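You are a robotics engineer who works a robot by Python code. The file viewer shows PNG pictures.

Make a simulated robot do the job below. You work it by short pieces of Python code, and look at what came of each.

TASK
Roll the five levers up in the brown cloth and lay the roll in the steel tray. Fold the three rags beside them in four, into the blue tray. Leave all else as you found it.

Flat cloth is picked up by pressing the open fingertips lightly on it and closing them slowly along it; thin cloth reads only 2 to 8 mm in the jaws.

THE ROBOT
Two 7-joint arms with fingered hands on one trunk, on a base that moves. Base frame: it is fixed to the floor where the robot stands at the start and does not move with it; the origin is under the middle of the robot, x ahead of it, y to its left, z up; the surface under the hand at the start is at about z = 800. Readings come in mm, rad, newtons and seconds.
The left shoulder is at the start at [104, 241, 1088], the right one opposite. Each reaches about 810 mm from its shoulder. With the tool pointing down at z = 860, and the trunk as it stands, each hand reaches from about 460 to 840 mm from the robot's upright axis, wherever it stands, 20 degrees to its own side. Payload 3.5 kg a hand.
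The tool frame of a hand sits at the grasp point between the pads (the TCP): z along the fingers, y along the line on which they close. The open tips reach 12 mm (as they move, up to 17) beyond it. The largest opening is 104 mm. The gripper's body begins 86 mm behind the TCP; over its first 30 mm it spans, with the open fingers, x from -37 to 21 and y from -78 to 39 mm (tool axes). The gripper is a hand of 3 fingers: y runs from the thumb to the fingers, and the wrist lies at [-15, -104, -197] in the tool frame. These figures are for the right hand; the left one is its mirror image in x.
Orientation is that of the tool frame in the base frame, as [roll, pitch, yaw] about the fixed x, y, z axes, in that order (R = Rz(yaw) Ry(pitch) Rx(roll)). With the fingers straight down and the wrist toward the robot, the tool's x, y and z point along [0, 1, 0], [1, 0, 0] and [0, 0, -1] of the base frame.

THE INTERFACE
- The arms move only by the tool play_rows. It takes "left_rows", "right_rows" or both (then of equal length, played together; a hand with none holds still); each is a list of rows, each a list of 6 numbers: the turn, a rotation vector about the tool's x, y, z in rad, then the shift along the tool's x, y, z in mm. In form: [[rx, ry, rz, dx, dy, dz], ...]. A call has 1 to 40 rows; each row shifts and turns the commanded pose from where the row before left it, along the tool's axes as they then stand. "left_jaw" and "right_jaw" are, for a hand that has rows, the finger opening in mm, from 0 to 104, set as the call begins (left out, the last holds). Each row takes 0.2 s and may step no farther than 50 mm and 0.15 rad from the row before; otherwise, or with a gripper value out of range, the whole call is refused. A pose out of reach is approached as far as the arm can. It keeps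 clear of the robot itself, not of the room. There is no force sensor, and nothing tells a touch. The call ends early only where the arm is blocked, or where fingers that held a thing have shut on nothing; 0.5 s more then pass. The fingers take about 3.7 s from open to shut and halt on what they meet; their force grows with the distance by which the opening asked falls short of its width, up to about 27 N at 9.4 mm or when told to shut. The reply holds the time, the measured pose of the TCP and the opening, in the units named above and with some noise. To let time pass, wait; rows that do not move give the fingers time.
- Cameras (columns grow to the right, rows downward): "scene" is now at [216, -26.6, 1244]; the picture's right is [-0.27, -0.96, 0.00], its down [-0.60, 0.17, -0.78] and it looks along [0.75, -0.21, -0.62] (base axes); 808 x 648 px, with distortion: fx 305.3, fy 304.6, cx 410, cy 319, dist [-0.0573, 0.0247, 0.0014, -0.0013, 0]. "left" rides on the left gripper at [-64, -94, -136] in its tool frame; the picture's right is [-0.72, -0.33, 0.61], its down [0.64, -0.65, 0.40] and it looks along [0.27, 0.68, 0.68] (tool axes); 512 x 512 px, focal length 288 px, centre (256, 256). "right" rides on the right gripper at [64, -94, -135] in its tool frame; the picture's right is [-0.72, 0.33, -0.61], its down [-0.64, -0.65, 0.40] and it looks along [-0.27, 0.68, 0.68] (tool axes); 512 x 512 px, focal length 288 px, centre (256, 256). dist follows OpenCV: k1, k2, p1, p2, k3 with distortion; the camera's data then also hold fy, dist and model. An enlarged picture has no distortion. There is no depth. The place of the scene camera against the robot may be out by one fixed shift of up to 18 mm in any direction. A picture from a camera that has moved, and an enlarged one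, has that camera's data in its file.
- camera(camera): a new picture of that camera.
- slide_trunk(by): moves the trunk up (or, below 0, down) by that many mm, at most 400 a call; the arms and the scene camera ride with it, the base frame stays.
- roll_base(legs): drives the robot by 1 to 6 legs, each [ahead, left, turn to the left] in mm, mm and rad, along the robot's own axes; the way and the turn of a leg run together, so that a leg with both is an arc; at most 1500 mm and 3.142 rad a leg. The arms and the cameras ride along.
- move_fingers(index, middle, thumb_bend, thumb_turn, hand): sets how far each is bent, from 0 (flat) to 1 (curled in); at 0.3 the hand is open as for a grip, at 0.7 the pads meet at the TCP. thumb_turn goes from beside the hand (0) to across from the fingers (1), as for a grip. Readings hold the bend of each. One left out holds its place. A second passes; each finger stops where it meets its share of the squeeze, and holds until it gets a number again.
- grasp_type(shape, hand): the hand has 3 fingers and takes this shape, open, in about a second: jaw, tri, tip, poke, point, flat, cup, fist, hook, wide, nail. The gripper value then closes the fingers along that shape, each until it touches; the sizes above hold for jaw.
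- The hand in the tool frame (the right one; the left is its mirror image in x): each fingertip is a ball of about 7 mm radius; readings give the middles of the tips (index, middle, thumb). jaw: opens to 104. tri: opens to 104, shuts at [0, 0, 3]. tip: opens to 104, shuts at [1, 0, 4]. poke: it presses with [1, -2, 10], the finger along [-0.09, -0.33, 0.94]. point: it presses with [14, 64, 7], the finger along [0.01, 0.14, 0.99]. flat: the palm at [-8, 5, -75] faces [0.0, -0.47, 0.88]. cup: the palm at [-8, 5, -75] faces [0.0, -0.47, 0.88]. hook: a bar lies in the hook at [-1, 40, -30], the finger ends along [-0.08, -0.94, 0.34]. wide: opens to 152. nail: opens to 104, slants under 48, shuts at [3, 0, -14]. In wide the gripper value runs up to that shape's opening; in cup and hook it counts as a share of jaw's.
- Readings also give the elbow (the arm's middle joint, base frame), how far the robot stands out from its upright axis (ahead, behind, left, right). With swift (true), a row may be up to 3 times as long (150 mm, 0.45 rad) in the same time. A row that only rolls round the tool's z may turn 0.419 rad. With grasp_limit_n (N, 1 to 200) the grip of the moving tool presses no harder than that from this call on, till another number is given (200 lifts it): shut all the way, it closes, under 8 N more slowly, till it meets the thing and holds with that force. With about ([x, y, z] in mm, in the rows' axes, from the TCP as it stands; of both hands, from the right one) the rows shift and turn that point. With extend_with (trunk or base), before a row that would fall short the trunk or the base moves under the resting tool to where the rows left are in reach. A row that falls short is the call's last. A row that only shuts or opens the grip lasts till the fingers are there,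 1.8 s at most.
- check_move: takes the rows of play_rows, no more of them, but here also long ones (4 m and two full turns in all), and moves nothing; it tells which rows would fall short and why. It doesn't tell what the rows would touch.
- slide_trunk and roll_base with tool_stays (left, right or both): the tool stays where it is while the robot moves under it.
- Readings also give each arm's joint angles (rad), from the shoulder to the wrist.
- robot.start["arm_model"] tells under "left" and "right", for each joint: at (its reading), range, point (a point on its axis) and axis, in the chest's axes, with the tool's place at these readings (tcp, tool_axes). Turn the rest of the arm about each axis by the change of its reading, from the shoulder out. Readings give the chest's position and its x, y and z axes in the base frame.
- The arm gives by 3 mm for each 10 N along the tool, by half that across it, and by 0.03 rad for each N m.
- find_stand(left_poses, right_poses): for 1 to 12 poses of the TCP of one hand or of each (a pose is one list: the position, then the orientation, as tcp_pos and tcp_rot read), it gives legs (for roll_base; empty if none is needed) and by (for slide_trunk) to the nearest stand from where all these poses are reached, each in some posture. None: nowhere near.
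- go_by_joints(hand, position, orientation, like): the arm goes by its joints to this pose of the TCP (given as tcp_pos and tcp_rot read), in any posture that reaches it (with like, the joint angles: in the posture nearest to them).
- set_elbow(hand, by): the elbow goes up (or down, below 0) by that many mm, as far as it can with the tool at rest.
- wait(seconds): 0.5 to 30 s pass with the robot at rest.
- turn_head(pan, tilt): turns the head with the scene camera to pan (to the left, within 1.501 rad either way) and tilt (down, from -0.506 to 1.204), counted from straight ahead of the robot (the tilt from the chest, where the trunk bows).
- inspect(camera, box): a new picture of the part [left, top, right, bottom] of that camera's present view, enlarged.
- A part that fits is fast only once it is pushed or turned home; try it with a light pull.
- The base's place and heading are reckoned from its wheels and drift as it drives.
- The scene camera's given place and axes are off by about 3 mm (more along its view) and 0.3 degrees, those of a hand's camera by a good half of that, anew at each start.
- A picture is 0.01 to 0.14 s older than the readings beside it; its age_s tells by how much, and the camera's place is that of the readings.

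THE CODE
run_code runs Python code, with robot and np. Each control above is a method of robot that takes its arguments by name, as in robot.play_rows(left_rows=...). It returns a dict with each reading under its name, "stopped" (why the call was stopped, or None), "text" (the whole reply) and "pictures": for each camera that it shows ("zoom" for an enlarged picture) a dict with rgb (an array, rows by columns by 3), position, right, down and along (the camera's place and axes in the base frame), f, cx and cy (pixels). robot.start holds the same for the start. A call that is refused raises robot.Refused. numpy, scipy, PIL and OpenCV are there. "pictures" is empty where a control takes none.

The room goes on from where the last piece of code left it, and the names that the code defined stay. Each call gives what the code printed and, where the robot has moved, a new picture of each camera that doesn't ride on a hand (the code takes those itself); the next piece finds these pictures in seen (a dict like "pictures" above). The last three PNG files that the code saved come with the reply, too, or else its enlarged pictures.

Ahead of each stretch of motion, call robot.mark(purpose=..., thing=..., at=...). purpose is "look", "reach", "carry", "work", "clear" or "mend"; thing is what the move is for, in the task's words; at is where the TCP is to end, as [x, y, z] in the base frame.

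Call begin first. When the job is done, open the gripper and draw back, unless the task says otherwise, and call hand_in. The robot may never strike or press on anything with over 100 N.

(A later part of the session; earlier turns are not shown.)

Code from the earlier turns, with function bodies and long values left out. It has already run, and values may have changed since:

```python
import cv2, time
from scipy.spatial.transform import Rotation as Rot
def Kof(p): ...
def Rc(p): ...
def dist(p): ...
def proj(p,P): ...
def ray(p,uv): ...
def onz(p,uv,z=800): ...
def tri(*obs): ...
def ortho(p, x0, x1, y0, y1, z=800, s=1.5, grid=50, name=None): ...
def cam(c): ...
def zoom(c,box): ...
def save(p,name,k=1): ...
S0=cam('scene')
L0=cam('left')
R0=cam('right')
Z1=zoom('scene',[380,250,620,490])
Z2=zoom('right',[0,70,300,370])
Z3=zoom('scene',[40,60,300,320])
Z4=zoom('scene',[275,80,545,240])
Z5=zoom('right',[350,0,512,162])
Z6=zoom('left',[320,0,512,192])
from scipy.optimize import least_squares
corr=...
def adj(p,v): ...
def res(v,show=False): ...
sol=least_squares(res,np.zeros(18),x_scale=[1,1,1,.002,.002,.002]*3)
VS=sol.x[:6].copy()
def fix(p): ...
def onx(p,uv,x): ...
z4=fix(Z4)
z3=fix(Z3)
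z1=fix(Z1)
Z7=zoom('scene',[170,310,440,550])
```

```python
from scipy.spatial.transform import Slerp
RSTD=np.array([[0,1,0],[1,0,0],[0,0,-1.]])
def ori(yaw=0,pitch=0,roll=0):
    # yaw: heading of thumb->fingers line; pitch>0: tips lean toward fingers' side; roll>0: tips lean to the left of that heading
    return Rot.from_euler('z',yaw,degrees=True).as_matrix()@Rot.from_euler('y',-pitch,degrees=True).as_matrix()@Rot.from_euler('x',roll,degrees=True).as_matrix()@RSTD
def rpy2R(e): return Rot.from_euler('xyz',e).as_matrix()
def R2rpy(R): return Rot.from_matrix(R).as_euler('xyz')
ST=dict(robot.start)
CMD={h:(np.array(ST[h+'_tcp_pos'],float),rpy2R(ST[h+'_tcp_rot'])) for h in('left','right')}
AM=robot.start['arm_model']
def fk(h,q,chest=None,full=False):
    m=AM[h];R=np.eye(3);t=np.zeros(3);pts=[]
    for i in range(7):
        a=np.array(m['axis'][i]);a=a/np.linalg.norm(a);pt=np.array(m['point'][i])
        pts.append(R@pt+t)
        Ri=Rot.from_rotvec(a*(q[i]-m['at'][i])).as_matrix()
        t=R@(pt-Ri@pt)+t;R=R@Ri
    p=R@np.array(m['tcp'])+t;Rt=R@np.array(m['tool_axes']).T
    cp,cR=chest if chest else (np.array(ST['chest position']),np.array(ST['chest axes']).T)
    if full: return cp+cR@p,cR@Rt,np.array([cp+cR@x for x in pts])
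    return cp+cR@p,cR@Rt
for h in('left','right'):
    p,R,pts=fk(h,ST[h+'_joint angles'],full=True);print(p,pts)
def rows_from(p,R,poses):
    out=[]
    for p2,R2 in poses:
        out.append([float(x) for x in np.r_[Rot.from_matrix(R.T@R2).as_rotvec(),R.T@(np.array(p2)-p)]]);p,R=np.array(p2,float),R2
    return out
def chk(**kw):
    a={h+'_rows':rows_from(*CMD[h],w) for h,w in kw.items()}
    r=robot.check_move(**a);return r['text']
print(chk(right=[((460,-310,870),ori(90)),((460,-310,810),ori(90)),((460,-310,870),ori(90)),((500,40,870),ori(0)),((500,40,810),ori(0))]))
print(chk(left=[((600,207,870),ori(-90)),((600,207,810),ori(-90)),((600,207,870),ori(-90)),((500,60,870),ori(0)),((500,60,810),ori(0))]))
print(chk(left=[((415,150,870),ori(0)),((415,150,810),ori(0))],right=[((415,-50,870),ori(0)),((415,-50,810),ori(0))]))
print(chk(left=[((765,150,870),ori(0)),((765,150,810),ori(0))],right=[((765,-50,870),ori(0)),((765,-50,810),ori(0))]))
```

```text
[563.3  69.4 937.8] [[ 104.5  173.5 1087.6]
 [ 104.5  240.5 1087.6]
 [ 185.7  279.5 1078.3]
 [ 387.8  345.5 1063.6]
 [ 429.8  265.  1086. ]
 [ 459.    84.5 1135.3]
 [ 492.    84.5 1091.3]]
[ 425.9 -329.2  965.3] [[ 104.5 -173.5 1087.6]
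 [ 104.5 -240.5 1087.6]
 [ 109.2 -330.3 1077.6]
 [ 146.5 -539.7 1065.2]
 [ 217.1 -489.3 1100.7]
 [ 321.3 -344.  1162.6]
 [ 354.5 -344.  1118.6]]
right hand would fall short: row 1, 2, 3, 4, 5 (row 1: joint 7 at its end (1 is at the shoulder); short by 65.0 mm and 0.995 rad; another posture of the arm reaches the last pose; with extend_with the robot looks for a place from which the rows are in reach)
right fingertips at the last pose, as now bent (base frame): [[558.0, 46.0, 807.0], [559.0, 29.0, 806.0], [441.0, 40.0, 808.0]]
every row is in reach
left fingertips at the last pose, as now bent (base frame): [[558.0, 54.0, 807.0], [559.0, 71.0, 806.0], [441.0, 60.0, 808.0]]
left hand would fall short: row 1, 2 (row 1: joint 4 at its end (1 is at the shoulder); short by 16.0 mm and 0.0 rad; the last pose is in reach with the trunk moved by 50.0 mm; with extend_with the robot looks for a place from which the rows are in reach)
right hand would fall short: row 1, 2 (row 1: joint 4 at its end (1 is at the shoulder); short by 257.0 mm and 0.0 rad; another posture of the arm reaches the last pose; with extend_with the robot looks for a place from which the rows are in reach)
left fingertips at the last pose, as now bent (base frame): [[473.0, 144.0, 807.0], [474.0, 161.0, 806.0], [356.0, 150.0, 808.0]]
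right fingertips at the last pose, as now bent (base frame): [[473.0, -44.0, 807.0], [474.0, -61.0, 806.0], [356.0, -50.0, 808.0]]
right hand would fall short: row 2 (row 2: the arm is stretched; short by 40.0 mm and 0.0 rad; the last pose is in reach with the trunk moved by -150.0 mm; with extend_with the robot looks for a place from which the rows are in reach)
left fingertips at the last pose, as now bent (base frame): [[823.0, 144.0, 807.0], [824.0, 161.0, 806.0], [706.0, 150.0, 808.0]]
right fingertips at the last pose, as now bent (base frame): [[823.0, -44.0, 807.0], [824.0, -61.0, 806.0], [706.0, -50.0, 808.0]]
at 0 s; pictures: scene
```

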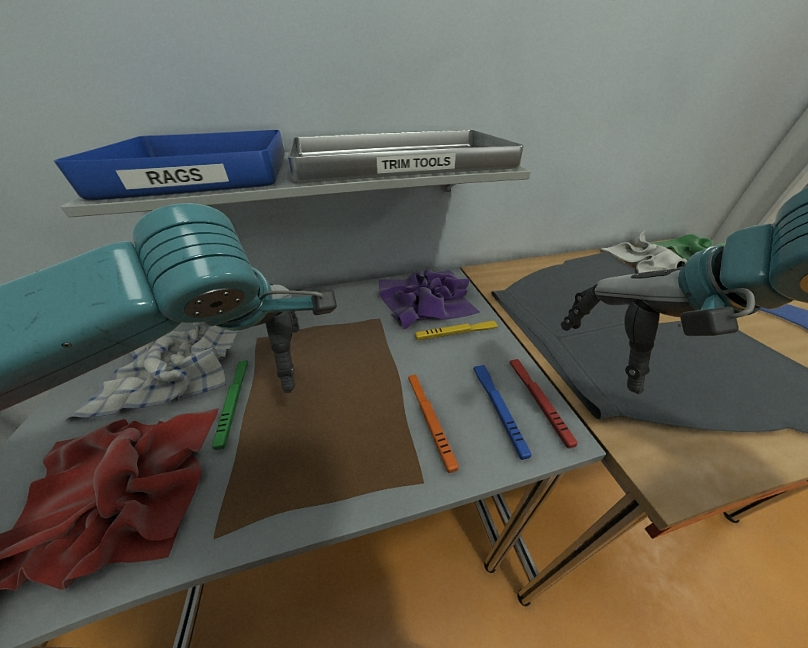

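```python
def ik(h,p,R,q0,chest=None,wm=0.02):
    rg=np.array(AM[h]['range']);mid=rg.mean(1);half=(rg[:,1]-rg[:,0])/2
    def f(q):
        pp,RR=fk(h,q,chest)
        return np.r_[(pp-p)/100,Rot.from_matrix(RR@R.T).as_rotvec(),wm*((q-mid)/half)**4]
    s=least_squares(f,np.clip(q0,rg[:,0]+1e-3,rg[:,1]-1e-3),bounds=(rg[:,0],rg[:,1]),max_nfev=60)
    q=s.x;pp,RR,pts=fk(h,q,chest,True)
    return q,np.linalg.norm(pp-p),np.linalg.norm(Rot.from_matrix(RR@R.T).as_rotvec()),np.minimum(q-rg[:,0],rg[:,1]-q),pts
qA=np.array(ST['right_joint angles']);qB=qA.copy();qB[4]+=np.pi;qB[5]*=-1;qB[6]+=np.pi
print(fk('right',qB))
def show(h,p,o,q0,chest=None):
    q,e,er,m,pts=ik(h,np.array(p,float),ori(*o),q0,chest)
    print(h[0],p,o,'q',np.round(q,2).tolist(),'err %.0f %.2f'%(e,er),'marg %.2f j%d'%(m.min(),m.argmin()+1),'elbow',pts[3].round())
for q0 in(qA,qB):
    for p,o in [((460,-310,810),(90,)),((460,-310,810),(-90,)),((460,-240,810),(90,)),((685,-230,810),(0,)),((520,40,810),(0,)),((650,40,810),(0,)),((415,-50,810),(0,)),((415,-50,810),(0,-20)),((415,-50,810),(30,0)),((765,-50,810),(0,)),((765,-50,810),(0,20)),((765,-50,810),(20,20)),((830,-50,810),(0,20))]:
        show('right',p,o,q0)
    print()
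```

```text
(array([ 426. , -329.2,  965.2]), array([[ 0.,  1.,  0.],
       [ 1., -0., -0.],
       [-0.,  0., -1.]]))
r (460, -310, 810) (90,) q [-0.6, 2.52, -0.04, 1.75, -2.84, -0.78, -2.28] err 0 0.00 marg 0.02 j5 elbow [ 306. -416. 1230.]
r (460, -310, 810) (-90,) q [2.07, 0.76, -2.17, 2.05, -1.8, 1.73, -0.3] err 0 0.00 marg 0.28 j6 elbow [ 336. -431. 1131.]
r (460, -240, 810) (90,) q [2.37, 1.02, -2.57, 2.27, -2.11, 0.48, -3.0] err 14 0.47 marg 0.00 j3 elbow [ 263. -489. 1159.]
r (685, -230, 810) (0,) q [1.7, 0.67, -1.66, 1.39, -2.14, 0.95, -2.21] err 0 0.00 marg 0.72 j5 elbow [ 357. -406. 1057.]
r (520, 40, 810) (0,) q [1.88, 0.08, -1.91, 1.75, -2.22, 1.34, -1.3] err 0 0.00 marg 0.49 j2 elbow [ 407. -239. 1100.]
r (650, 40, 810) (0,) q [1.77, -0.01, -1.81, 1.13, -2.15, 1.13, -1.78] err 0 0.00 marg 0.39 j2 elbow [ 405. -209. 1070.]
r (415, -50, 810) (0,) q [1.99, 0.29, -2.05, 2.33, -2.32, 1.49, -0.96] err 0 0.00 marg 0.18 j4 elbow [ 399. -302. 1127.]
r (415, -50, 810) (0, -20) q [1.89, 0.41, -1.85, 2.12, -1.94, 1.37, -1.37] err 0 0.00 marg 0.40 j4 elbow [ 392. -336. 1101.]
r (415, -50, 810) (30, 0) q [1.67, 0.61, -1.77, 2.37, -2.49, 1.3, -1.75] err 0 0.00 marg 0.14 j4 elbow [ 364. -391. 1046.]
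r (765, -50, 810) (0,) q [1.67, -0.19, -1.68, 0.23, -1.87, 0.83, -2.56] err 1 0.02 marg 0.20 j4 elbow [ 392. -155. 1045.]
r (765, -50, 810) (0, 20) q [1.75, 0.09, -1.98, 0.97, -2.5, 0.77, -1.61] err 0 0.00 marg 0.36 j5 elbow [ 406. -242. 1057.]
r (765, -50, 810) (20, 20) q [1.68, 0.23, -1.82, 0.98, -2.37, 0.45, -2.11] err 0 0.00 marg 0.49 j5 elbow [ 401. -282. 1042.]
r (830, -50, 810) (0, 20) q [1.58, -0.19, -1.77, 0.2, -2.34, 0.42, -2.1] err 9 0.08 marg 0.17 j4 elbow [ 386. -155. 1015.]

r (460, -310, 810) (90,) q [1.11, 1.21, -0.96, 1.75, 1.93, -1.29, -1.2] err 0 0.00 marg 0.72 j6 elbow [ 214. -514. 1018.]
r (460, -310, 810) (-90,) q [2.01, 0.79, -2.1, 2.05, 1.32, -1.78, 2.83] err 0 0.00 marg 0.18 j7 elbow [ 333. -437. 1119.]
r (460, -240, 810) (90,) q [1.19, 1.1, -1.06, 1.86, 1.83, -1.2, -0.98] err 0 0.00 marg 0.65 j4 elbow [ 241. -499. 1008.]
r (685, -230, 810) (0,) q [1.18, 0.51, -0.76, 1.39, 0.59, -1.31, 0.55] err 0 0.00 marg 0.70 j6 elbow [ 338. -369.  944.]
r (520, 40, 810) (0,) q [1.75, 0.12, -1.77, 1.75, 0.82, -1.46, 1.74] err 0 0.00 marg 0.52 j2 elbow [ 406. -249. 1063.]
r (650, 40, 810) (0,) q [1.59, 0.01, -1.51, 1.13, 0.75, -1.27, 1.23] err 0 0.00 marg 0.41 j2 elbow [ 400. -213. 1025.]
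r (415, -50, 810) (0,) q [1.86, 0.34, -1.94, 2.33, 0.78, -1.59, 2.09] err 0 0.00 marg 0.18 j4 elbow [ 398. -317. 1093.]
r (415, -50, 810) (0, -20) q [1.84, 0.42, -1.81, 2.12, 1.18, -1.41, 1.76] err 0 0.00 marg 0.40 j4 elbow [ 391. -339. 1090.]
r (415, -50, 810) (30, 0) q [1.54, 0.63, -1.64, 2.37, 0.64, -1.37, 1.29] err 0 0.00 marg 0.14 j4 elbow [ 356. -394. 1016.]
r (765, -50, 810) (0,) q [1.63, -0.2, -1.29, 0.22, 0.89, -0.87, 0.55] err 1 0.02 marg 0.19 j4 elbow [ 392. -154. 1043.]
r (765, -50, 810) (0, 20) q [1.44, 0.12, -1.33, 0.97, 0.29, -0.92, 1.14] err 0 0.00 marg 0.52 j2 elbow [ 390. -249.  985.]
r (765, -50, 810) (20, 20) q [1.41, 0.22, -1.23, 0.98, 0.61, -0.64, 0.61] err 0 0.00 marg 0.62 j2 elbow [ 385. -280.  980.]
r (830, -50, 810) (0, 20) q [1.53, -0.19, -1.33, 0.2, 0.44, -0.44, 0.95] err 9 0.08 marg 0.17 j4 elbow [ 386. -156. 1015.]
at 0 s; pictures: none, as the robot has not moved
```

```python
def lever_fit(p,col,box,z=809.5,s=3):
    x0,x1,y0,y1=box
    I=np.array(ortho(p,x0,x1,y0,y1,z=z,s=s,grid=0));hsv=cv2.cvtColor(I,cv2.COLOR_RGB2HSV).astype(int)
    H,S,V=hsv[...,0],hsv[...,1],hsv[...,2]
    m={'red':((H<6)|(H>170))&(S>110),'blue':(H>100)&(H<122)&(S>110),'orange':(H>5)&(H<16)&(S>170)&(V>90),'yellow':(H>20)&(H<33)&(S>150),'green':(H>50)&(H<80)&(S>100)}[col]
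    m=cv2.morphologyEx(m.astype(np.uint8),cv2.MORPH_CLOSE,np.ones((11,11),np.uint8))
    n,lab,st,_=cv2.connectedComponentsWithStats(m);k=1+st[1:,4].argmax();v,u=np.nonzero(lab==k)
    P=np.c_[x1-(v+.5)/s,y1-(u+.5)/s];c=P.mean(0);w,E=np.linalg.eigh(np.cov(P.T));a=E[:,1]
    if a[np.abs(a).argmax()]<0:a=-a
    t=(P-c)@a
    return c,np.degrees(np.arctan2(a[1],a[0])),c+a*t.min(),c+a*t.max()
for col,box in [('red',(360,600,-345,-285)),('blue',(360,600,-280,-200)),('orange',(360,600,-150,-100)),('yellow',(650,715,-350,-140))]:
    print(col,lever_fit(z1,col,box,z=806));print('   R',lever_fit(R0,col,box,z=806))
print(lever_fit(fix(Z7),'green',(500,740,180,240),z=806))
q,e,er,m,pts=ik('right',np.array([462,-313,900.]),ori(90),qB);print(q.round(2).tolist(),m.min())
qT=q
for t in np.linspace(0,1,11):
    p,R,pts=fk('right',qA+(q-qA)*t,full=True);print(p,R[:,2].round(2).tolist(),pts[3],pts[5])
```

```text
red (array([ 473. , -318.9]), np.float64(-1.5226310794856326), array([ 379.7, -316.4]), array([ 569.4, -321.4]))
   R (array([ 475. , -319.1]), np.float64(-2.143034210902776), array([ 380.4, -315.6]), array([ 568.1, -322.6]))
blue (array([ 481.4, -242.6]), np.float64(-3.0380887560543), array([ 383.8, -237.4]), array([ 573.3, -247.5]))
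   R (array([ 483.3, -243.2]), np.float64(-3.9958099443557136), array([ 384.9, -236.3]), array([ 572.4, -249.4]))
orange (array([ 489.8, -122.4]), np.float64(3.2267816017979882), array([ 396.7, -127.7]), array([ 584.8, -117.1]))
   R (array([ 530.8, -121.8]), np.float64(2.0427497932752368), array([ 473.2, -123.8]), array([ 584.2, -119.9]))
yellow (array([ 684.8, -245.9]), np.float64(87.26575284339974), array([ 680.2, -341.9]), array([ 689.2, -153.9]))
   R (array([ 683.6, -245.2]), np.float64(86.64887144949994), array([ 678. , -341.7]), array([ 689. , -153.9]))
(array([611.9, 201. ]), np.float64(-3.482310110832207), array([519.6, 206.6]), array([708.9, 195.1]))
[1.49, 1.26, -1.15, 1.77, 2.07, -1.4, -1.1] 0.6060256022911934
[ 425.9 -329.2  965.3] [0.0, -0.0, -1.0] [ 146.5 -539.7 1065.2] [ 321.3 -344.  1162.6]
[ 406.8 -232.2  983.3] [-0.17, 0.49, -0.85] [ 152.2 -538.5 1061. ] [ 338.5 -353.7 1158.4]
[ 398.4 -166.5 1054.5] [-0.29, 0.86, -0.43] [ 158.5 -537.1 1057.5] [ 355.5 -362.7 1153.1]
[ 423.  -153.2 1147.7] [-0.24, 0.96, 0.15] [ 165.4 -535.5 1054.7] [ 372.4 -371.1 1146.9]
[ 484.  -192.1 1218.6] [0.03, 0.78, 0.63] [ 172.6 -533.7 1052.9] [ 388.9 -378.8 1140. ]
[ 563.2 -262.3 1231.7] [0.43, 0.4, 0.81] [ 180.2 -531.7 1051.9] [ 405.1 -385.9 1132.7]
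[ 629.6 -331.8 1177.9] [0.79, 0.0, 0.61] [ 188.  -529.6 1051.9] [ 420.8 -392.5 1125.2]
[ 654.8 -373.4 1078.8] [0.96, -0.27, 0.13] [ 195.9 -527.3 1052.9] [ 435.9 -398.7 1117.6]
[ 626.6 -375.9  975.4] [0.84, -0.32, -0.43] [ 203.7 -524.9 1055. ] [ 450.4 -404.7 1110.3]
[ 554.  -348.2  908.3] [0.48, -0.2, -0.85] [ 211.4 -522.4 1058. ] [ 464.1 -410.9 1103.4]
[ 462. -313.  900.] [0.0, -0.0, -1.0] [ 218.9 -519.9 1062.1] [ 477.  -417.4 1097.3]
at 0 s; pictures: none, as the robot has not moved
```

```python
def upd(r):
    global ST
    for k,v in r.items():
        if k not in('pictures',): ST[k]=v
    if r.get('stopped'): print('STOPPED:',r['stopped'])
    return r
def meas(h): return np.array(ST[h+'_tcp_pos'],float),rpy2R(ST[h+'_tcp_rot'])
def ypr(R):
    e=Rot.from_matrix(R@RSTD.T).as_euler('ZYX',degrees=True);return np.array([e[0],-e[1],e[2]])
def stat():
    for h in('left','right'):
        p,R=meas(h);print(h,p,ypr(R),'w',ST[h+'_width'],'tips',ST[h+'_fingertips'],'q',ST[h+'_joint angles'],'elb',ST[h+'_elbow'])
    print('t',ST['time_s'],'base',ST['robot x, y, heading'],'chest',ST['chest position'],ST['chest axes'][0],'trunk',ST['trunk travel left (down, up)'])
robot.mark(purpose='reach',thing='red lever',at=[462,-318,900])
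try:
    r=upd(robot.go_by_joints(hand='right',position=[462,-318,900],orientation=R2rpy(ori(88)).tolist(),like=qT.tolist()))
    print(r['text'])
except robot.Refused as e: print('refused',e)
stat()
```

```text
time_s: 5.2
left_tcp_pos: [563.1, 69.6, 938.1]
left_tcp_rot: [3.141, 0.0, 1.571]
left_width: 103.6
left_shape: jaw
left_bend: [0.3, 0.3, 0.3, 0.97]
left_fingertips: [[-5.6, 58.7, 2.9], [11.1, 59.0, 4.1], [0.5, -59.1, 2.1]]
left_joint angles: [1.698, 0.445, -1.276, 1.876, 0.906, -1.689, 1.286]
left_elbow: [388.0, 346.0, 1063.0]
right_tcp_pos: [462.0, -317.9, 900.0]
right_tcp_rot: [3.138, 0.002, 3.108]
right_width: 103.6
right_shape: jaw
right_bend: [0.3, 0.3, 0.3, 0.97]
right_fingertips: [[5.7, 58.8, 3.1], [-11.0, 59.0, 4.7], [0.6, -59.6, 1.8]]
right_joint angles: [1.426, 1.274, -1.07, 1.773, 2.058, -1.401, -1.079]
right_elbow: [214.0, -522.0, 1057.0]
trunk travel left (down, up): [-186.0, 568.0]
robot x, y, heading: [1.8, -1.3, 0.0]
stands out: [640.0, 240.0, 410.0, 590.0]
chest position: [85.4, 0.0, 1091.4]
chest axes: [[0.9714, 0.0, -0.2373], [0.0, 1.0, 0.0], [0.2373, 0.0, 0.9714]]
head pan, tilt: [-0.271, 0.675]
left [563.1  69.6 938.1] [0. 0. 0.] w 103.6 tips [[-5.6, 58.7, 2.9], [11.1, 59.0, 4.1], [0.5, -59.1, 2.1]] q [1.698, 0.445, -1.276, 1.876, 0.906, -1.689, 1.286] elb [388.0, 346.0, 1063.0]
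right [ 462.  -317.9  900. ] [88.1  0.2 -0.1] w 103.6 tips [[5.7, 58.8, 3.1], [-11.0, 59.0, 4.7], [0.6, -59.6, 1.8]] q [1.426, 1.274, -1.07, 1.773, 2.058, -1.401, -1.079] elb [214.0, -522.0, 1057.0]
t 5.2 base [1.8, -1.3, 0.0] chest [85.4, 0.0, 1091.4] [0.9714, 0.0, -0.2373] trunk [-186.0, 568.0]
at 5 s; pictures: scene
```

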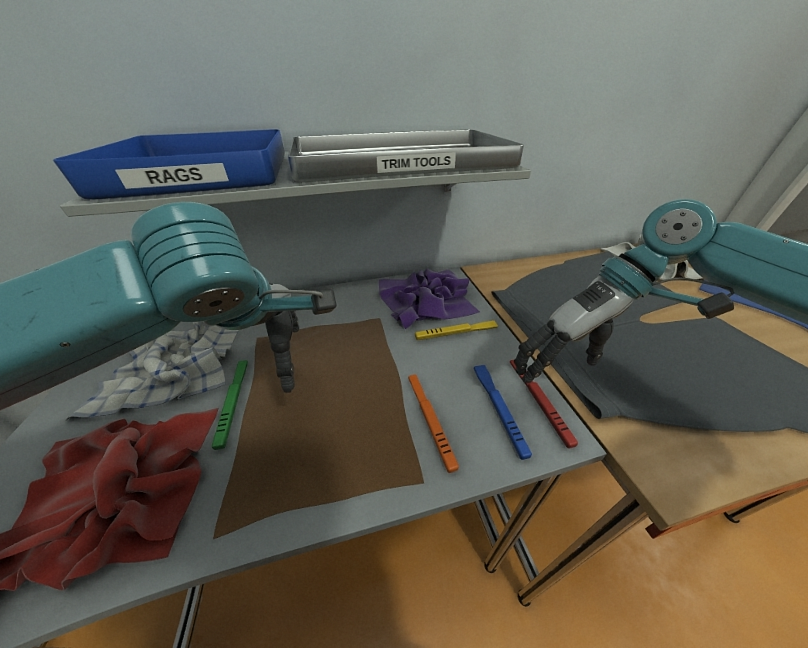

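```python
from scipy.ndimage import uniform_filter1d
def W(p,o=None,v=200,w=0.62,T=None):
    return dict(p=np.array(p,float),R=(None if o is None else (o if isinstance(o,np.ndarray) and o.shape==(3,3) else ori(*o))),v=v,w=w,T=T)
def seg_times(start,wps):
    p,R=start;Ts=[]
    for w in wps:
        R2=R if w['R'] is None else w['R']
        T=w['T'] if w['T'] is not None else max(np.linalg.norm(w['p']-p)/w['v'],Rot.from_matrix(R.T@R2).magnitude()/w['w'],0.02)
        Ts.append(T);p,R=w['p'],R2
    return np.array(Ts)
def sample(start,wps,Ts,sm=0.4):
    ps=[start[0]]+[w['p'] for w in wps];Rs=[start[1]]
    for w in wps: Rs.append(Rs[-1] if w['R'] is None else w['R'])
    tt=np.r_[0,np.cumsum(Ts)];n=int(np.ceil((tt[-1]+sm)/0.2-1e-6));tt=tt*((n*0.2-sm)/tt[-1])
    sl=Slerp(tt,Rot.from_matrix(Rs));ps=np.array(ps);out=[]
    for i in range(1,n+1):
        ts=np.clip(i*0.2-np.linspace(0,sm,9),0,tt[-1]) if sm>0 else np.array([min(i*0.2,tt[-1])])
        P=np.array([np.interp(ts,tt,ps[:,k]) for k in range(3)]).mean(1)
        out.append((P,sl(ts).mean().as_matrix()))
    return out
TIPS=[]
LAST={}
def build(left=None,right=None,sync=False,sm=0.4,cmd=False):
    W_={h:w for h,w in(('left',left),('right',right)) if w}
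    st={h:(LAST[h] if cmd and h in LAST else meas(h)) for h in W_}
    Ts={h:seg_times(st[h],W_[h]) for h in W_}
    if sync and len(W_)==2:
        m=np.maximum(Ts['left'],Ts['right']);Ts={h:m for h in W_}
    P={h:sample(st[h],W_[h],Ts[h],sm) for h in W_}
    n=max(len(v) for v in P.values())
    for h in P: P[h]+=[P[h][-1]]*(n-len(P[h]))
    return st,P,{h:rows_from(*st[h],P[h]) for h in P},n
def test(left=None,right=None,sync=False,sm=0.4,cmd=False):
    st,P,rows,n=build(left,right,sync,sm,cmd)
    k=max(1,int(np.ceil(n/40)))
    a={h+'_rows':rows_from(*st[h],P[h][::-1][::k][::-1]) for h in P}
    t=robot.check_move(**a)['text']
    return '\n'.join(l for l in t.split('\n') if 'fingertips' not in l)
def go(left=None,right=None,lj=None,rj=None,sync=False,sm=0.4,cmd=False,check=True,hold=0,**kw):
    st,P,rows,n=build(left,right,sync,sm,cmd)
    if check:
        t=test(left,right,sync,sm,cmd)
        if 'every row is in reach' not in t: raise RuntimeError(t)
    for h in rows: rows[h]+=[[0.]*6]*hold
    n+=hold
    for i in range(0,n,40):
        a={h+'_rows':rows[h][i:i+40] for h in rows}
        if i==0:
            if lj is not None:a['left_jaw']=lj
            if rj is not None:a['right_jaw']=rj
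        r=upd(robot.play_rows(**a,**kw))
        if r.get('stopped'): print(r['text']);raise RuntimeError('stopped')
    for h in P:
        LAST[h]=P[h][-1];p,R=meas(h);TIPS.append((h,ST[h+'_shape'],ST[h+'_width'],ST[h+'_fingertips']))
        print(h,'at',p,ypr(R),'err',p-P[h][-1][0],'w',ST[h+'_width'],'tips',ST[h+'_fingertips'])
    extra=[l for l in r['text'].split('\n') if not any(l.startswith(k) for k in('time_s','left_','right_','trunk travel','robot x','stands out','chest','head pan'))]
    if extra: print(extra)
    return r
robot.mark(purpose='reach',thing='green lever and red lever',at=[618,201,850])
r=go(left=[W((618,201,880),(-93.5,)),W((618,201,850))],right=[W((462,-318,850),(88,),v=30)],lj=30,rj=36)
Lp=cam('left');Rp=cam('right');save(Lp,'l.png',1.5);save(Rp,'r.png',1.5)
stat()
```

```text
left at [618.3 200.5 849.3] [-93.4   0.2  -0.1] err [ 0.3 -0.5 -0.7] w 28.2 tips [[-5.8, 21.9, 4.4], [11.3, 22.4, 3.8], [0.0, -22.1, 3.3]]
right at [ 462.4 -318.5  850.1] [88.1 -0.3 -0. ] err [ 0.4 -0.5  0.1] w 37.4 tips [[6.1, 24.9, 4.5], [-11.0, 25.2, 3.6], [0.0, -26.2, 3.2]]
["left joints allow a turn about the tool's z of: [0.349, -3.84]", "right joints allow a turn about the tool's z of: [3.316, -2.269]"]
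left [618.3 200.5 849.3] [-93.4   0.2  -0.1] w 28.2 tips [[-5.8, 21.9, 4.4], [11.3, 22.4, 3.8], [0.0, -22.1, 3.3]] q [1.524, 0.536, -1.091, 0.962, 1.801, -1.501, -1.272] elb [369.0, 373.0, 1024.0]
right [ 462.4 -318.5  850.1] [88.1 -0.3 -0. ] w 37.4 tips [[6.1, 24.9, 4.5], [-11.0, 25.2, 3.6], [0.0, -26.2, 3.2]] q [1.323, 1.267, -1.107, 1.763, 2.009, -1.304, -1.15] elb [212.0, -521.0, 1045.0]
t 8.9 base [1.8, -1.3, 0.0] chest [85.1, -0.1, 1092.4] [0.9717, 0.0, -0.2362] trunk [-186.0, 568.0]
at 9 s; pictures: scene, l.png, r.png
```

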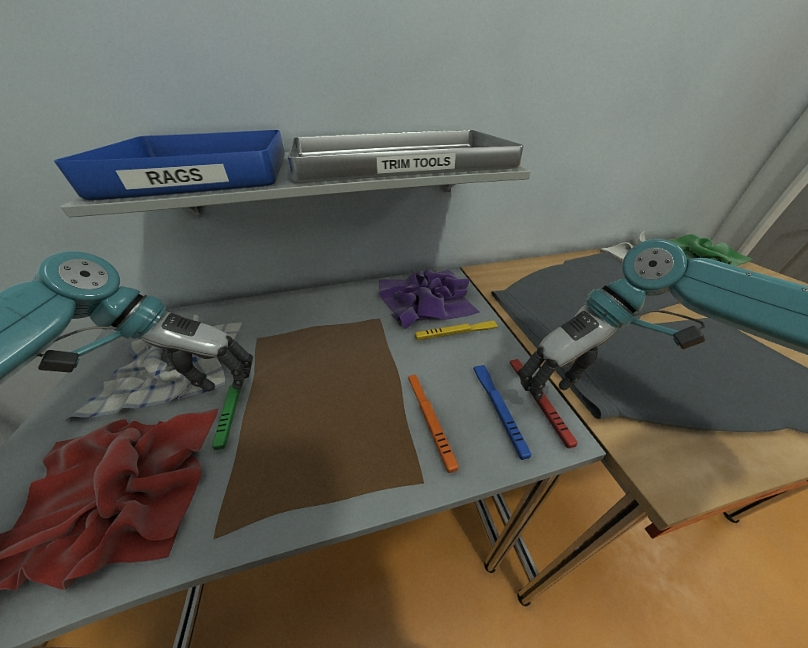

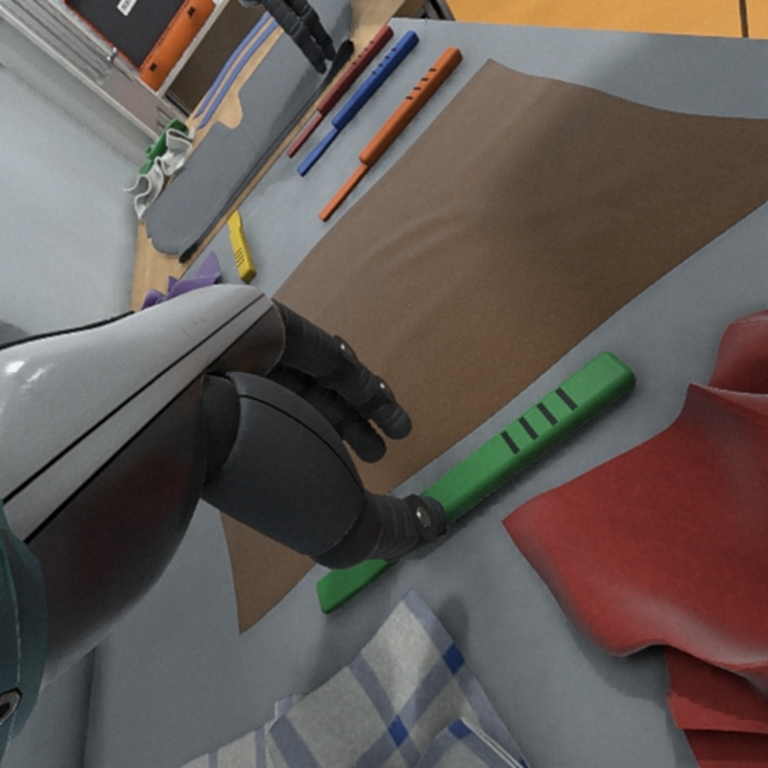

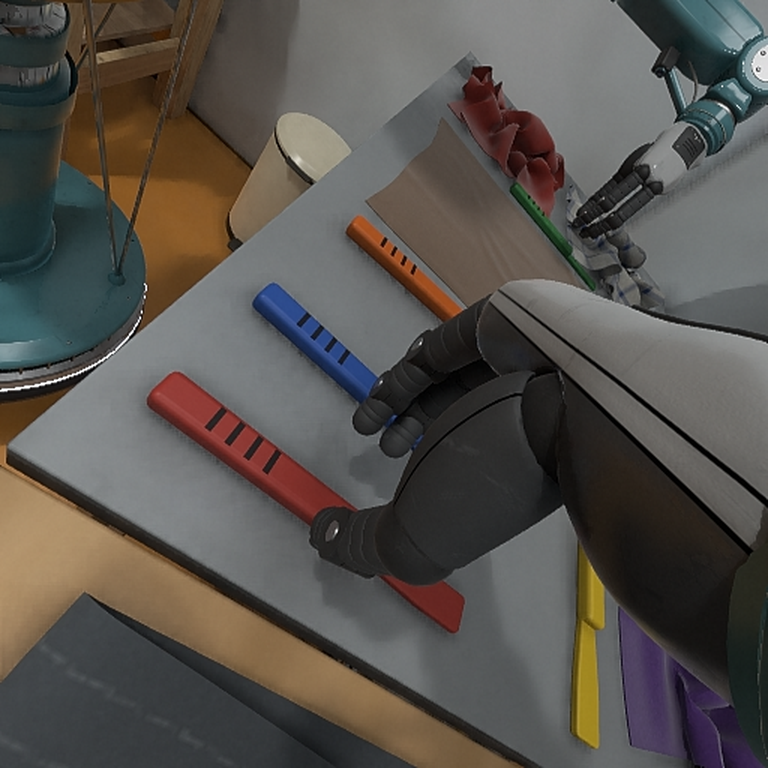

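```python
k=1.5
def u(a,b): return ((a+.5)/k-.5,(b+.5)/k-.5)
corr.update({
'clothNR':[('s',Z7,(723,461)),('l',Lp,u(490,59)),('r',Rp,u(365,201))],
'clothNL':[('s',Z7,(158,618)),('r',Rp,u(444,118))],
'clothFL':[('s',Z7,(280,74)),('l',Lp,u(241,634))],
'redFR':[('s',Z7,(175,264)),('l',L0,(228,391.5)),('l',Lp,u(502,522))],
'chkNR':[('s',Z7,(195,199)),('l',Lp,u(412,588))],
'g1':[('s',Z7,(180.5,323.5)),('l',Lp,u(566,399))],
'g4':[('s',Z7,(194,279)),('l',Lp,u(510,442))],
'r1':[('s',Z1,(571,480)),('r',Rp,u(216,417))],
'r4':[('s',Z1,(542,437)),('r',Rp,u(272,461))],
'b1':[('s',Z1,(426,461)),('r',Z2,(138,373)),('r',Rp,u(343,357))],
'b4':[('s',Z1,(449,506.5)),('r',Z2,(90,414.5)),('r',Rp,u(303,319))],
'tab':[('s',Z1,(687,548)),('r',R0,(132,448)),('r',Rp,u(7,448))],
})
sol=least_squares(res,sol.x,x_scale=[1,1,1,.002,.002,.002]*3)
res(sol.x,True);print(np.round(sol.x,4).tolist(),sol.cost)
VS=sol.x[:6].copy()
ortho(Lp,480,740,140,280,z=811,s=3,grid=20,name='o1.png');ortho(Rp,350,600,-370,-200,z=811,s=3,grid=20,name='o2.png')
```

```text
clothFR [780.1 -94.7 796.4] [0.9 0.2 0.7]
ym1 [ 689.7 -181.9  808.6] [0.3 0.1 0.2]
ym4 [ 685.1 -211.9  811.8] [0.2 0.2]
b1 [ 442.4 -241.7  808.6] [0.3 0.5 0.4]
b4 [ 412.2 -239.3  808.8] [0.3 0.3 0.6]
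pNR [ 735.5 -330.6  800.2] [0.6 0.6]
tab [ 359.3 -365.1  794.1] [0.1 0.9 0.9]
pflap [ 728.2 -142.3  794.7] [0.9 0.9 0.2]
shelfRt [ 679.5 -343.9 1128.4] [0.1 0.1]
shelfRb [ 678.8 -343.9 1115.6] [0.1 0.1]
brack [ 963.2 -319.  1017.3] [0.4 0.4]
redFR [606.3 222.1 799.3] [0.3 0.3 0.1]
chkNL [650.4 462.  802.2] [0.3 0.3]
clothNR [395.7 -81.5 797.4] [0.7 0.9 0.9]
clothNL [402.5 192.3 795.9] [0.7 0.7]
clothFL [779.5 176.5 800.6] [1. 1.]
chkNR [660.1 219.9 799.7] [0. 0.]
g1 [550.2 204.2 811.9] [0.3 0.3]
g4 [580.  202.3 812.2] [0.2 0.2]
r1 [ 407.2 -318.2  809.3] [0.2 0.2]
r4 [ 437.7 -320.2  809.3] [0.2 0.2]
[6.2936, 16.0969, -1.7638, -0.002, 0.0002, -0.0055, 1.3094, 0.0578, 0.8467, -0.0027, 0.0046, -0.0002, -1.451, -0.4199, -0.8071, 0.0026, -0.0005, -0.0029] 21.406017621106333
at 9 s; pictures: o1.png, o2.png
```

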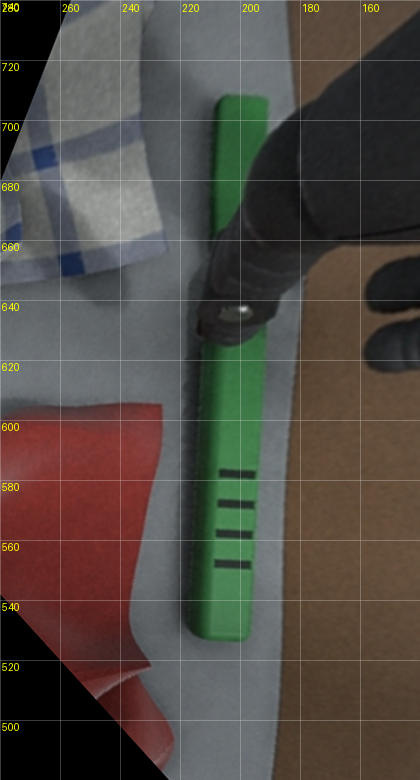

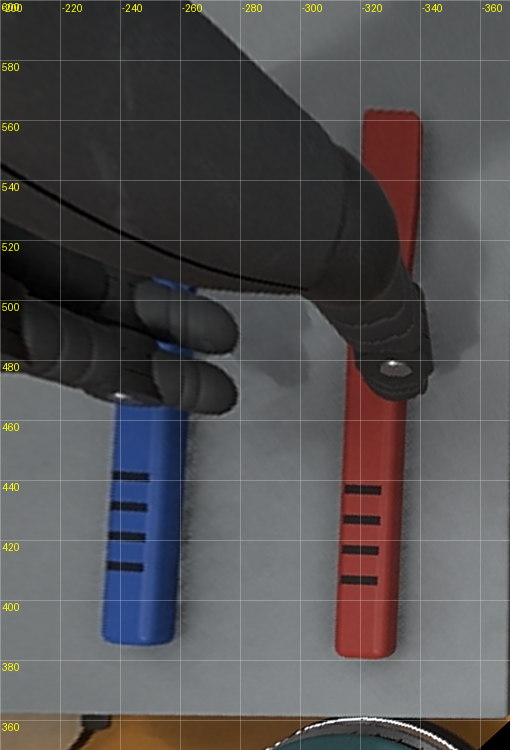

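```python
def grip(lj=None,rj=None,n=1,**kw):
    a={}
    if lj is not None: a['left_rows']=[[0.]*6]*n;a['left_jaw']=lj
    if rj is not None: a['right_rows']=[[0.]*6]*n;a['right_jaw']=rj
    r=upd(robot.play_rows(**a,**kw))
    for h in('left','right'):
        if h+'_rows' in a: print(h,'grip w',ST[h+'_width'],'at',meas(h)[0],'tips',ST[h+'_fingertips'],'t',ST['time_s'])
    return r
robot.mark(purpose='reach',thing='green lever and red lever',at=[618,201.5,810.5])
go(left=[W((618,201.5,810.5),(-93.5,),v=60)],right=[W((462,-321.5,810),(86.7,),v=60)],sync=True)
grip(lj=0,rj=0,grasp_limit_n=10)
Lp=cam('left');Rp=cam('right');save(Lp,'l.png',1.5);save(Rp,'r.png',1.5)
```

```text
left at [618.  202.1 812.4] [-93.4  -0.2  -0. ] err [0.  0.6 1.9] w 28.2 tips [[-5.8, 21.9, 4.4], [11.3, 22.4, 3.8], [0.0, -22.1, 3.3]]
right at [ 461.4 -320.7  812. ] [86.8  0.2 -0.1] err [-0.6  0.8  2. ] w 37.4 tips [[6.1, 24.9, 4.5], [-11.0, 25.2, 3.6], [0.0, -26.2, 3.2]]
["left joints allow a turn about the tool's z of: [0.349, -3.665]", "right joints allow a turn about the tool's z of: [3.316, -2.269]"]
left grip w 10.1 at [617.6 202.9 812.5] tips [[-5.2, 13.1, 5.0], [11.2, 13.2, 4.2], [0.1, -14.6, 3.8]] t 12.6
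right grip w 8.4 at [ 461.5 -321.4  812.8] tips [[5.8, 9.4, 4.0], [-11.3, 9.1, 6.3], [-0.1, -18.5, 3.8]] t 12.6
at 13 s; pictures: scene, l.png, r.png
```

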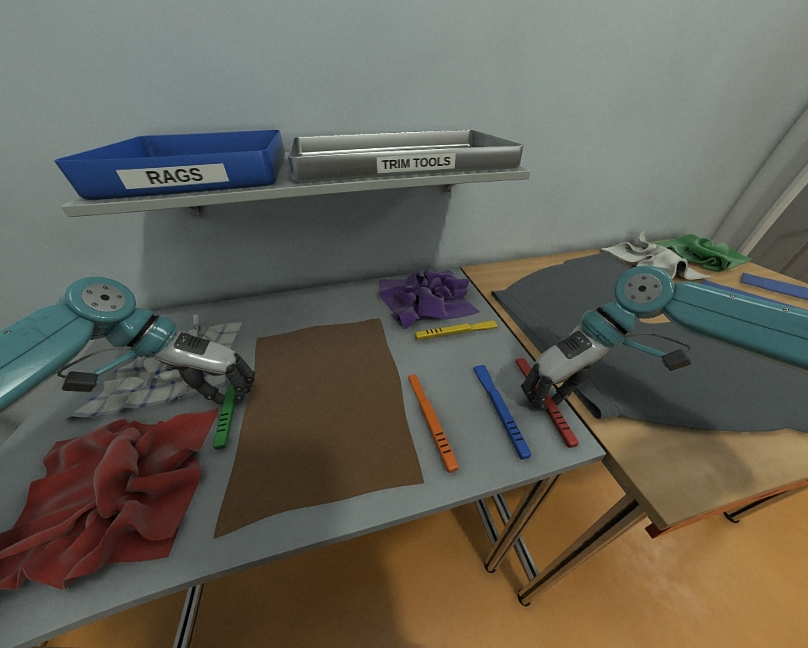

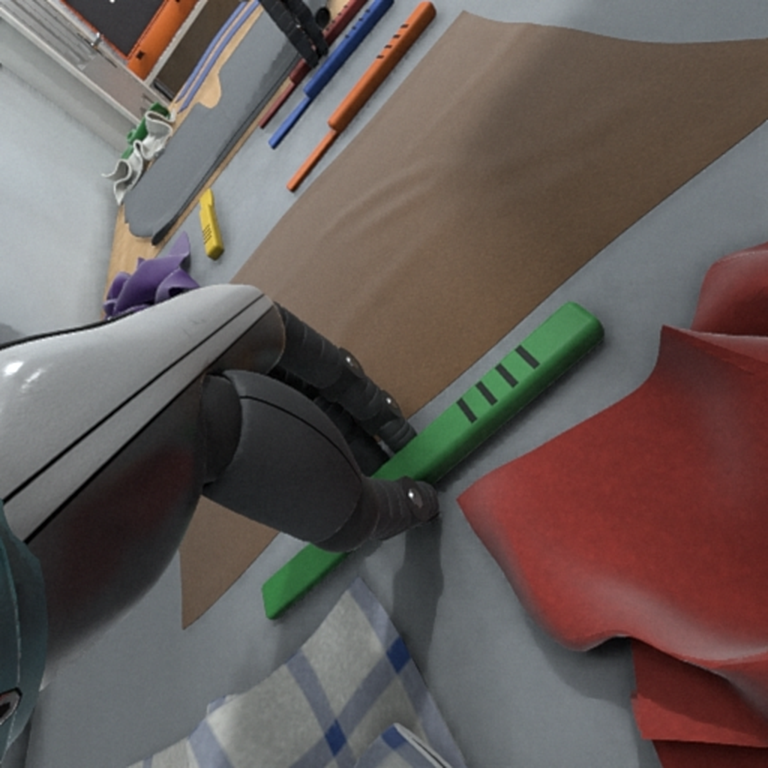

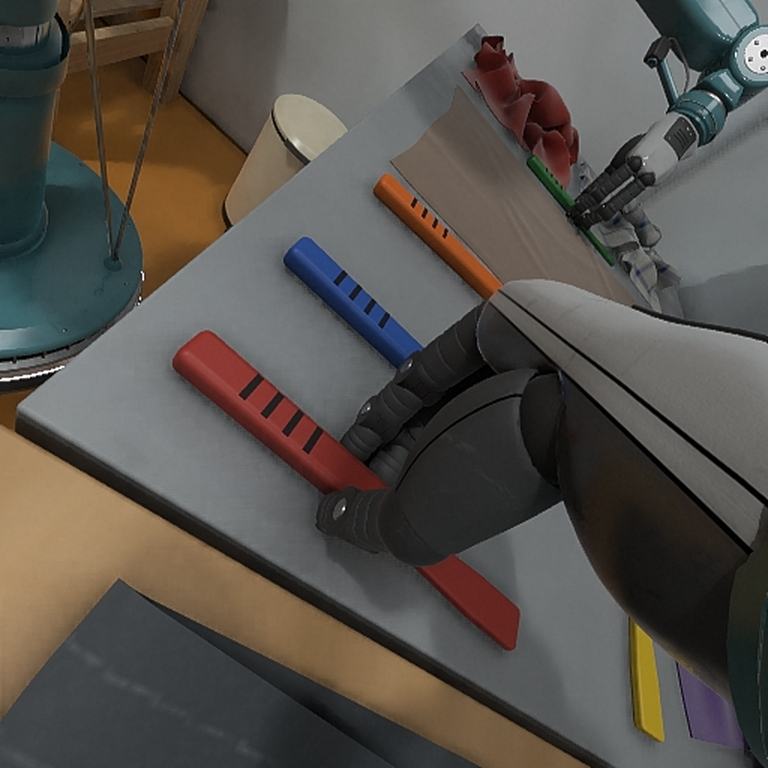

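```python
ZT=800.5
robot.mark(purpose='carry',thing='green lever',at=[492,50,816])
go(left=[W((618,202,865),v=120),W((492,50,865),(0,)),W((492,50,830),v=120),W((492,50,816),v=50)],
   right=[W((462,-321,865),v=120),W((560,-200,870),(25,))])
Lp=cam('left');Rp=cam('right');save(Lp,'l.png',1.5);save(Rp,'r.png',1.5)
```

```text
left at [491.3  50.  814.5] [-0.5  0.  -0.2] err [-0.7  0.  -1.5] w 11.4 tips [[-5.5, 11.7, 3.3], [10.6, 12.2, 4.4], [1.7, -16.7, 2.7]]
right at [ 560.8 -200.4  867.3] [24.6 -0.2  0.2] err [ 0.8 -0.4 -2.7] w 8.1 tips [[5.8, 9.4, 4.0], [-11.3, 9.1, 6.3], [-0.1, -18.5, 3.8]]
["left joints allow a turn about the tool's z of: [4.189, -1.571]", "right joints allow a turn about the tool's z of: [2.618, -3.142]"]
at 17 s; pictures: scene, l.png, r.png
```

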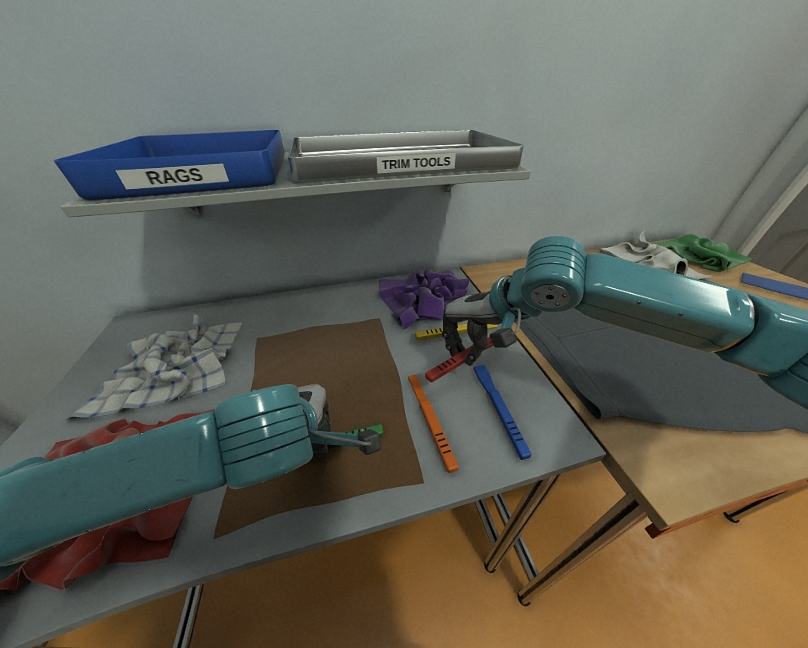

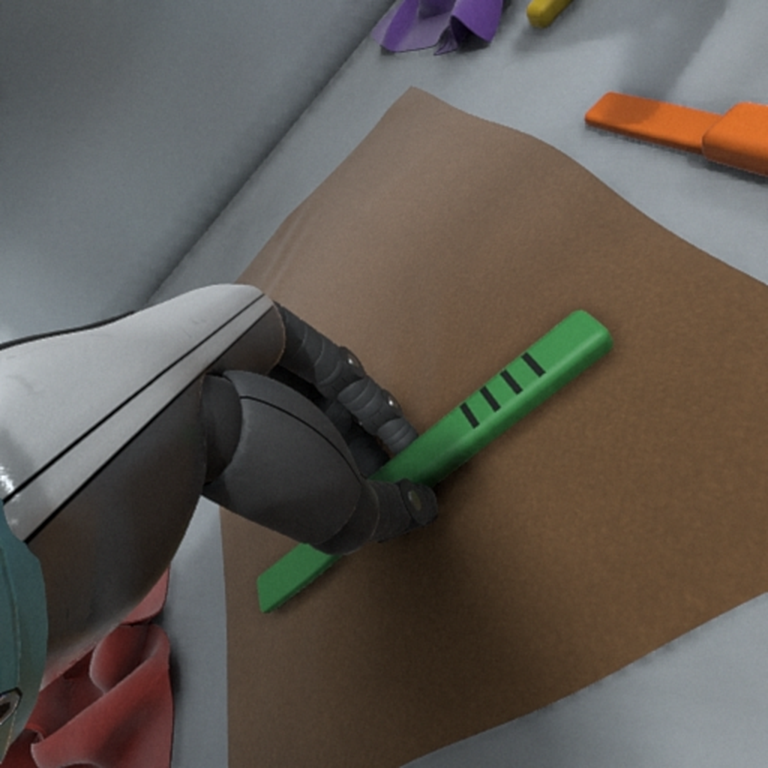

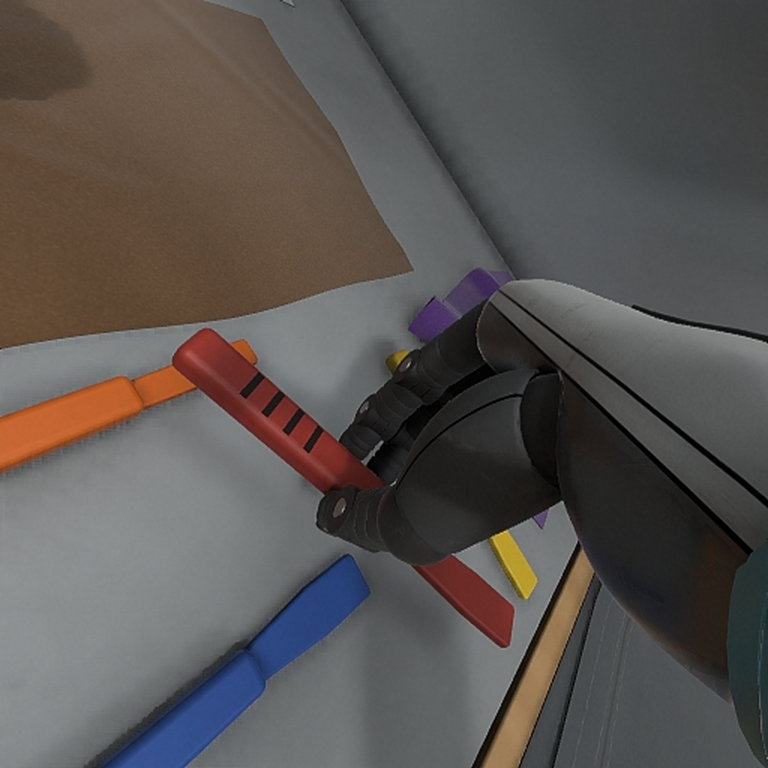

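```python
robot.mark(purpose='clear',thing='green lever',at=[520,210,890])
grip(lj=25)
go(left=[W((491.5,50,865),v=120),W((520,210,890),(-45,))])
print(lever_fit(fix(zoom('scene',[200,330,440,520])),'green',(450,560,-80,170),z=808))
robot.mark(purpose='carry',thing='red lever',at=[534,58,815])
go(right=[W((534,58,868),(0,)),W((534,58,830),v=120),W((534,58,815.5),v=50)])
Rp=cam('right');save(Rp,'r.png',1.5)
ortho(Rp,420,620,-100,200,z=812,s=3,grid=20,name='o2.png')
```

```text
left grip w 25.3 at [491.3  50.  814.5] tips [[-6.0, 18.8, 4.4], [10.6, 19.9, 4.3], [0.7, -20.2, 2.8]] t 18.5
left at [519.3 210.1 890. ] [-44.6   0.   -0.1] err [-0.7  0.1  0. ] w 25.7 tips [[-6.0, 18.8, 4.4], [10.8, 19.4, 3.7], [0.7, -20.2, 2.8]]
["left joints allow a turn about the tool's z of: [3.142, -2.967]"]
(array([487.5,  48.8]), np.float64(91.24379265787888), array([489.5, -41.6]), array([485.4, 145.6]))
right at [533.6  58.8 816. ] [0.3 0.1 0.1] err [-0.4  0.8  0.5] w 7.7 tips [[5.8, 9.4, 4.0], [-11.2, 8.5, 4.4], [-0.1, -18.5, 3.8]]
["right joints allow a turn about the tool's z of: [1.222, -2.443]"]
at 24 s; pictures: scene, r.png, o2.png
```

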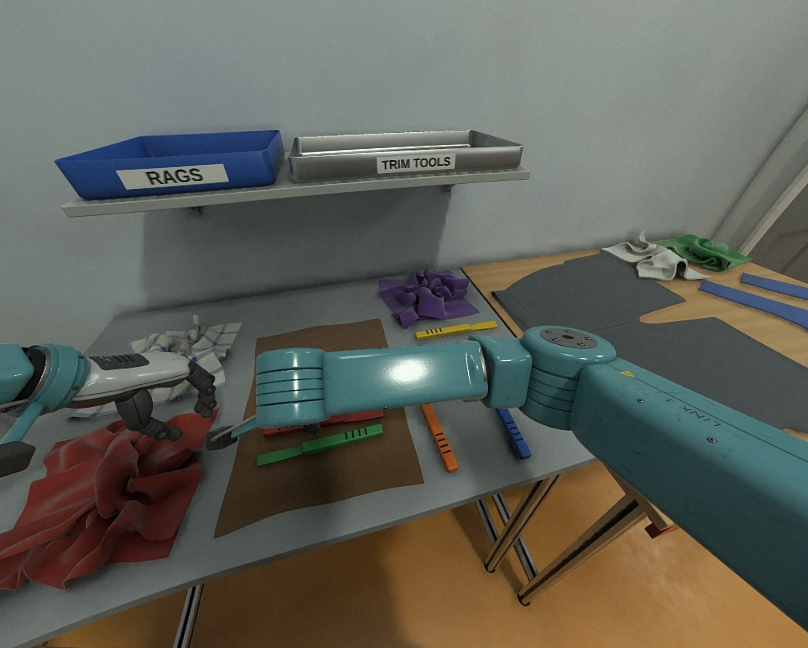

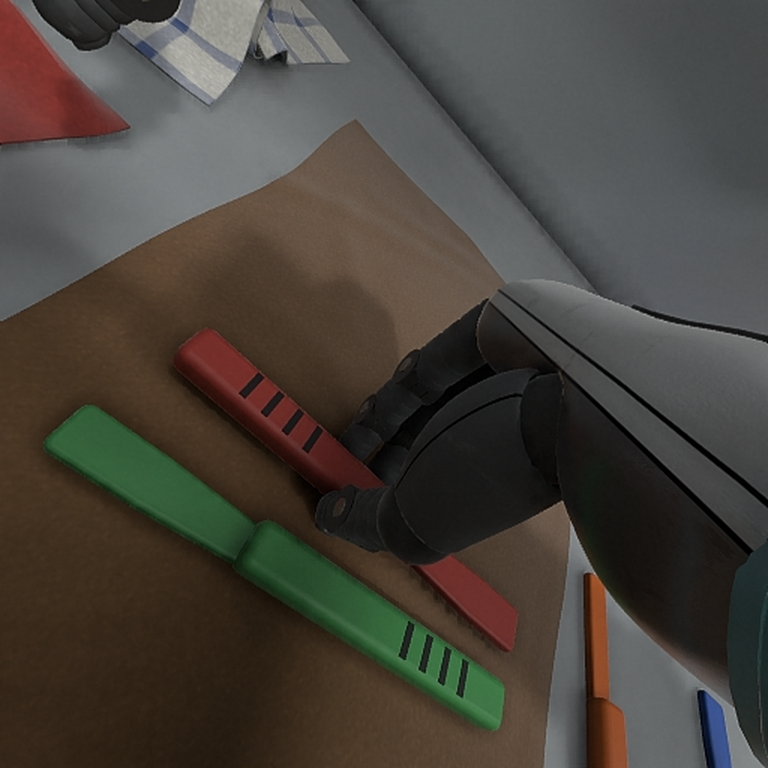

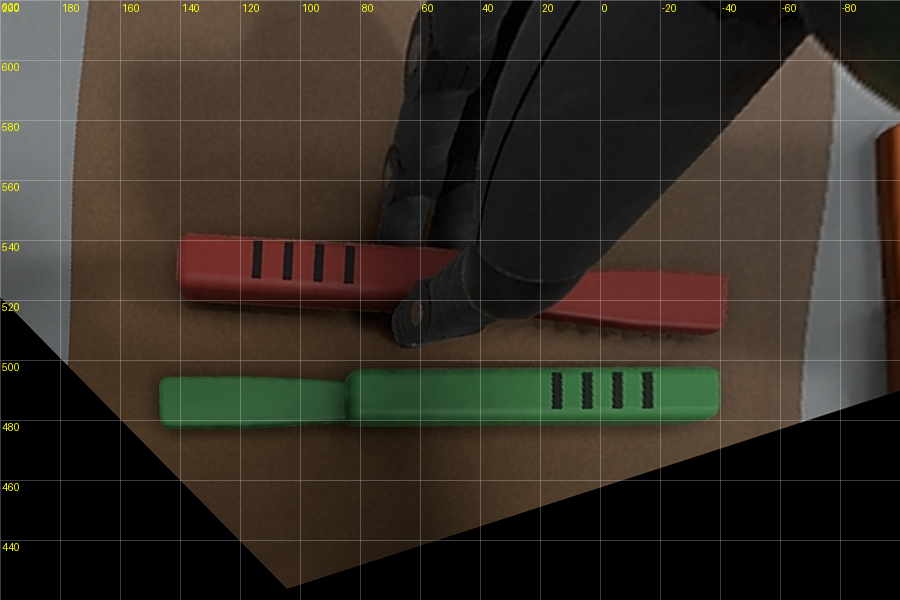

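```python
robot.mark(purpose='clear',thing='red lever',at=[533,58,865])
grip(rj=24)
robot.mark(purpose='reach',thing='yellow lever and orange lever',at=[684,-238,850])
rw=[W((533.6,58,865),v=120),W((684,-238,875),(-3,)),W((684,-238,850),v=100)]
lw=[W((520,210,890),T=1.0),W((482,-123,885),(-88,)),W((482,-123,850),v=100)]
print(test(left=lw,right=rw))
```

```text
right grip w 24.6 at [533.7  58.7 816.5] tips [[6.2, 19.1, 4.2], [-11.3, 19.0, 4.1], [-0.3, -21.0, 2.5]] t 25.1
every row is in reach
at 25 s; pictures: scene
```

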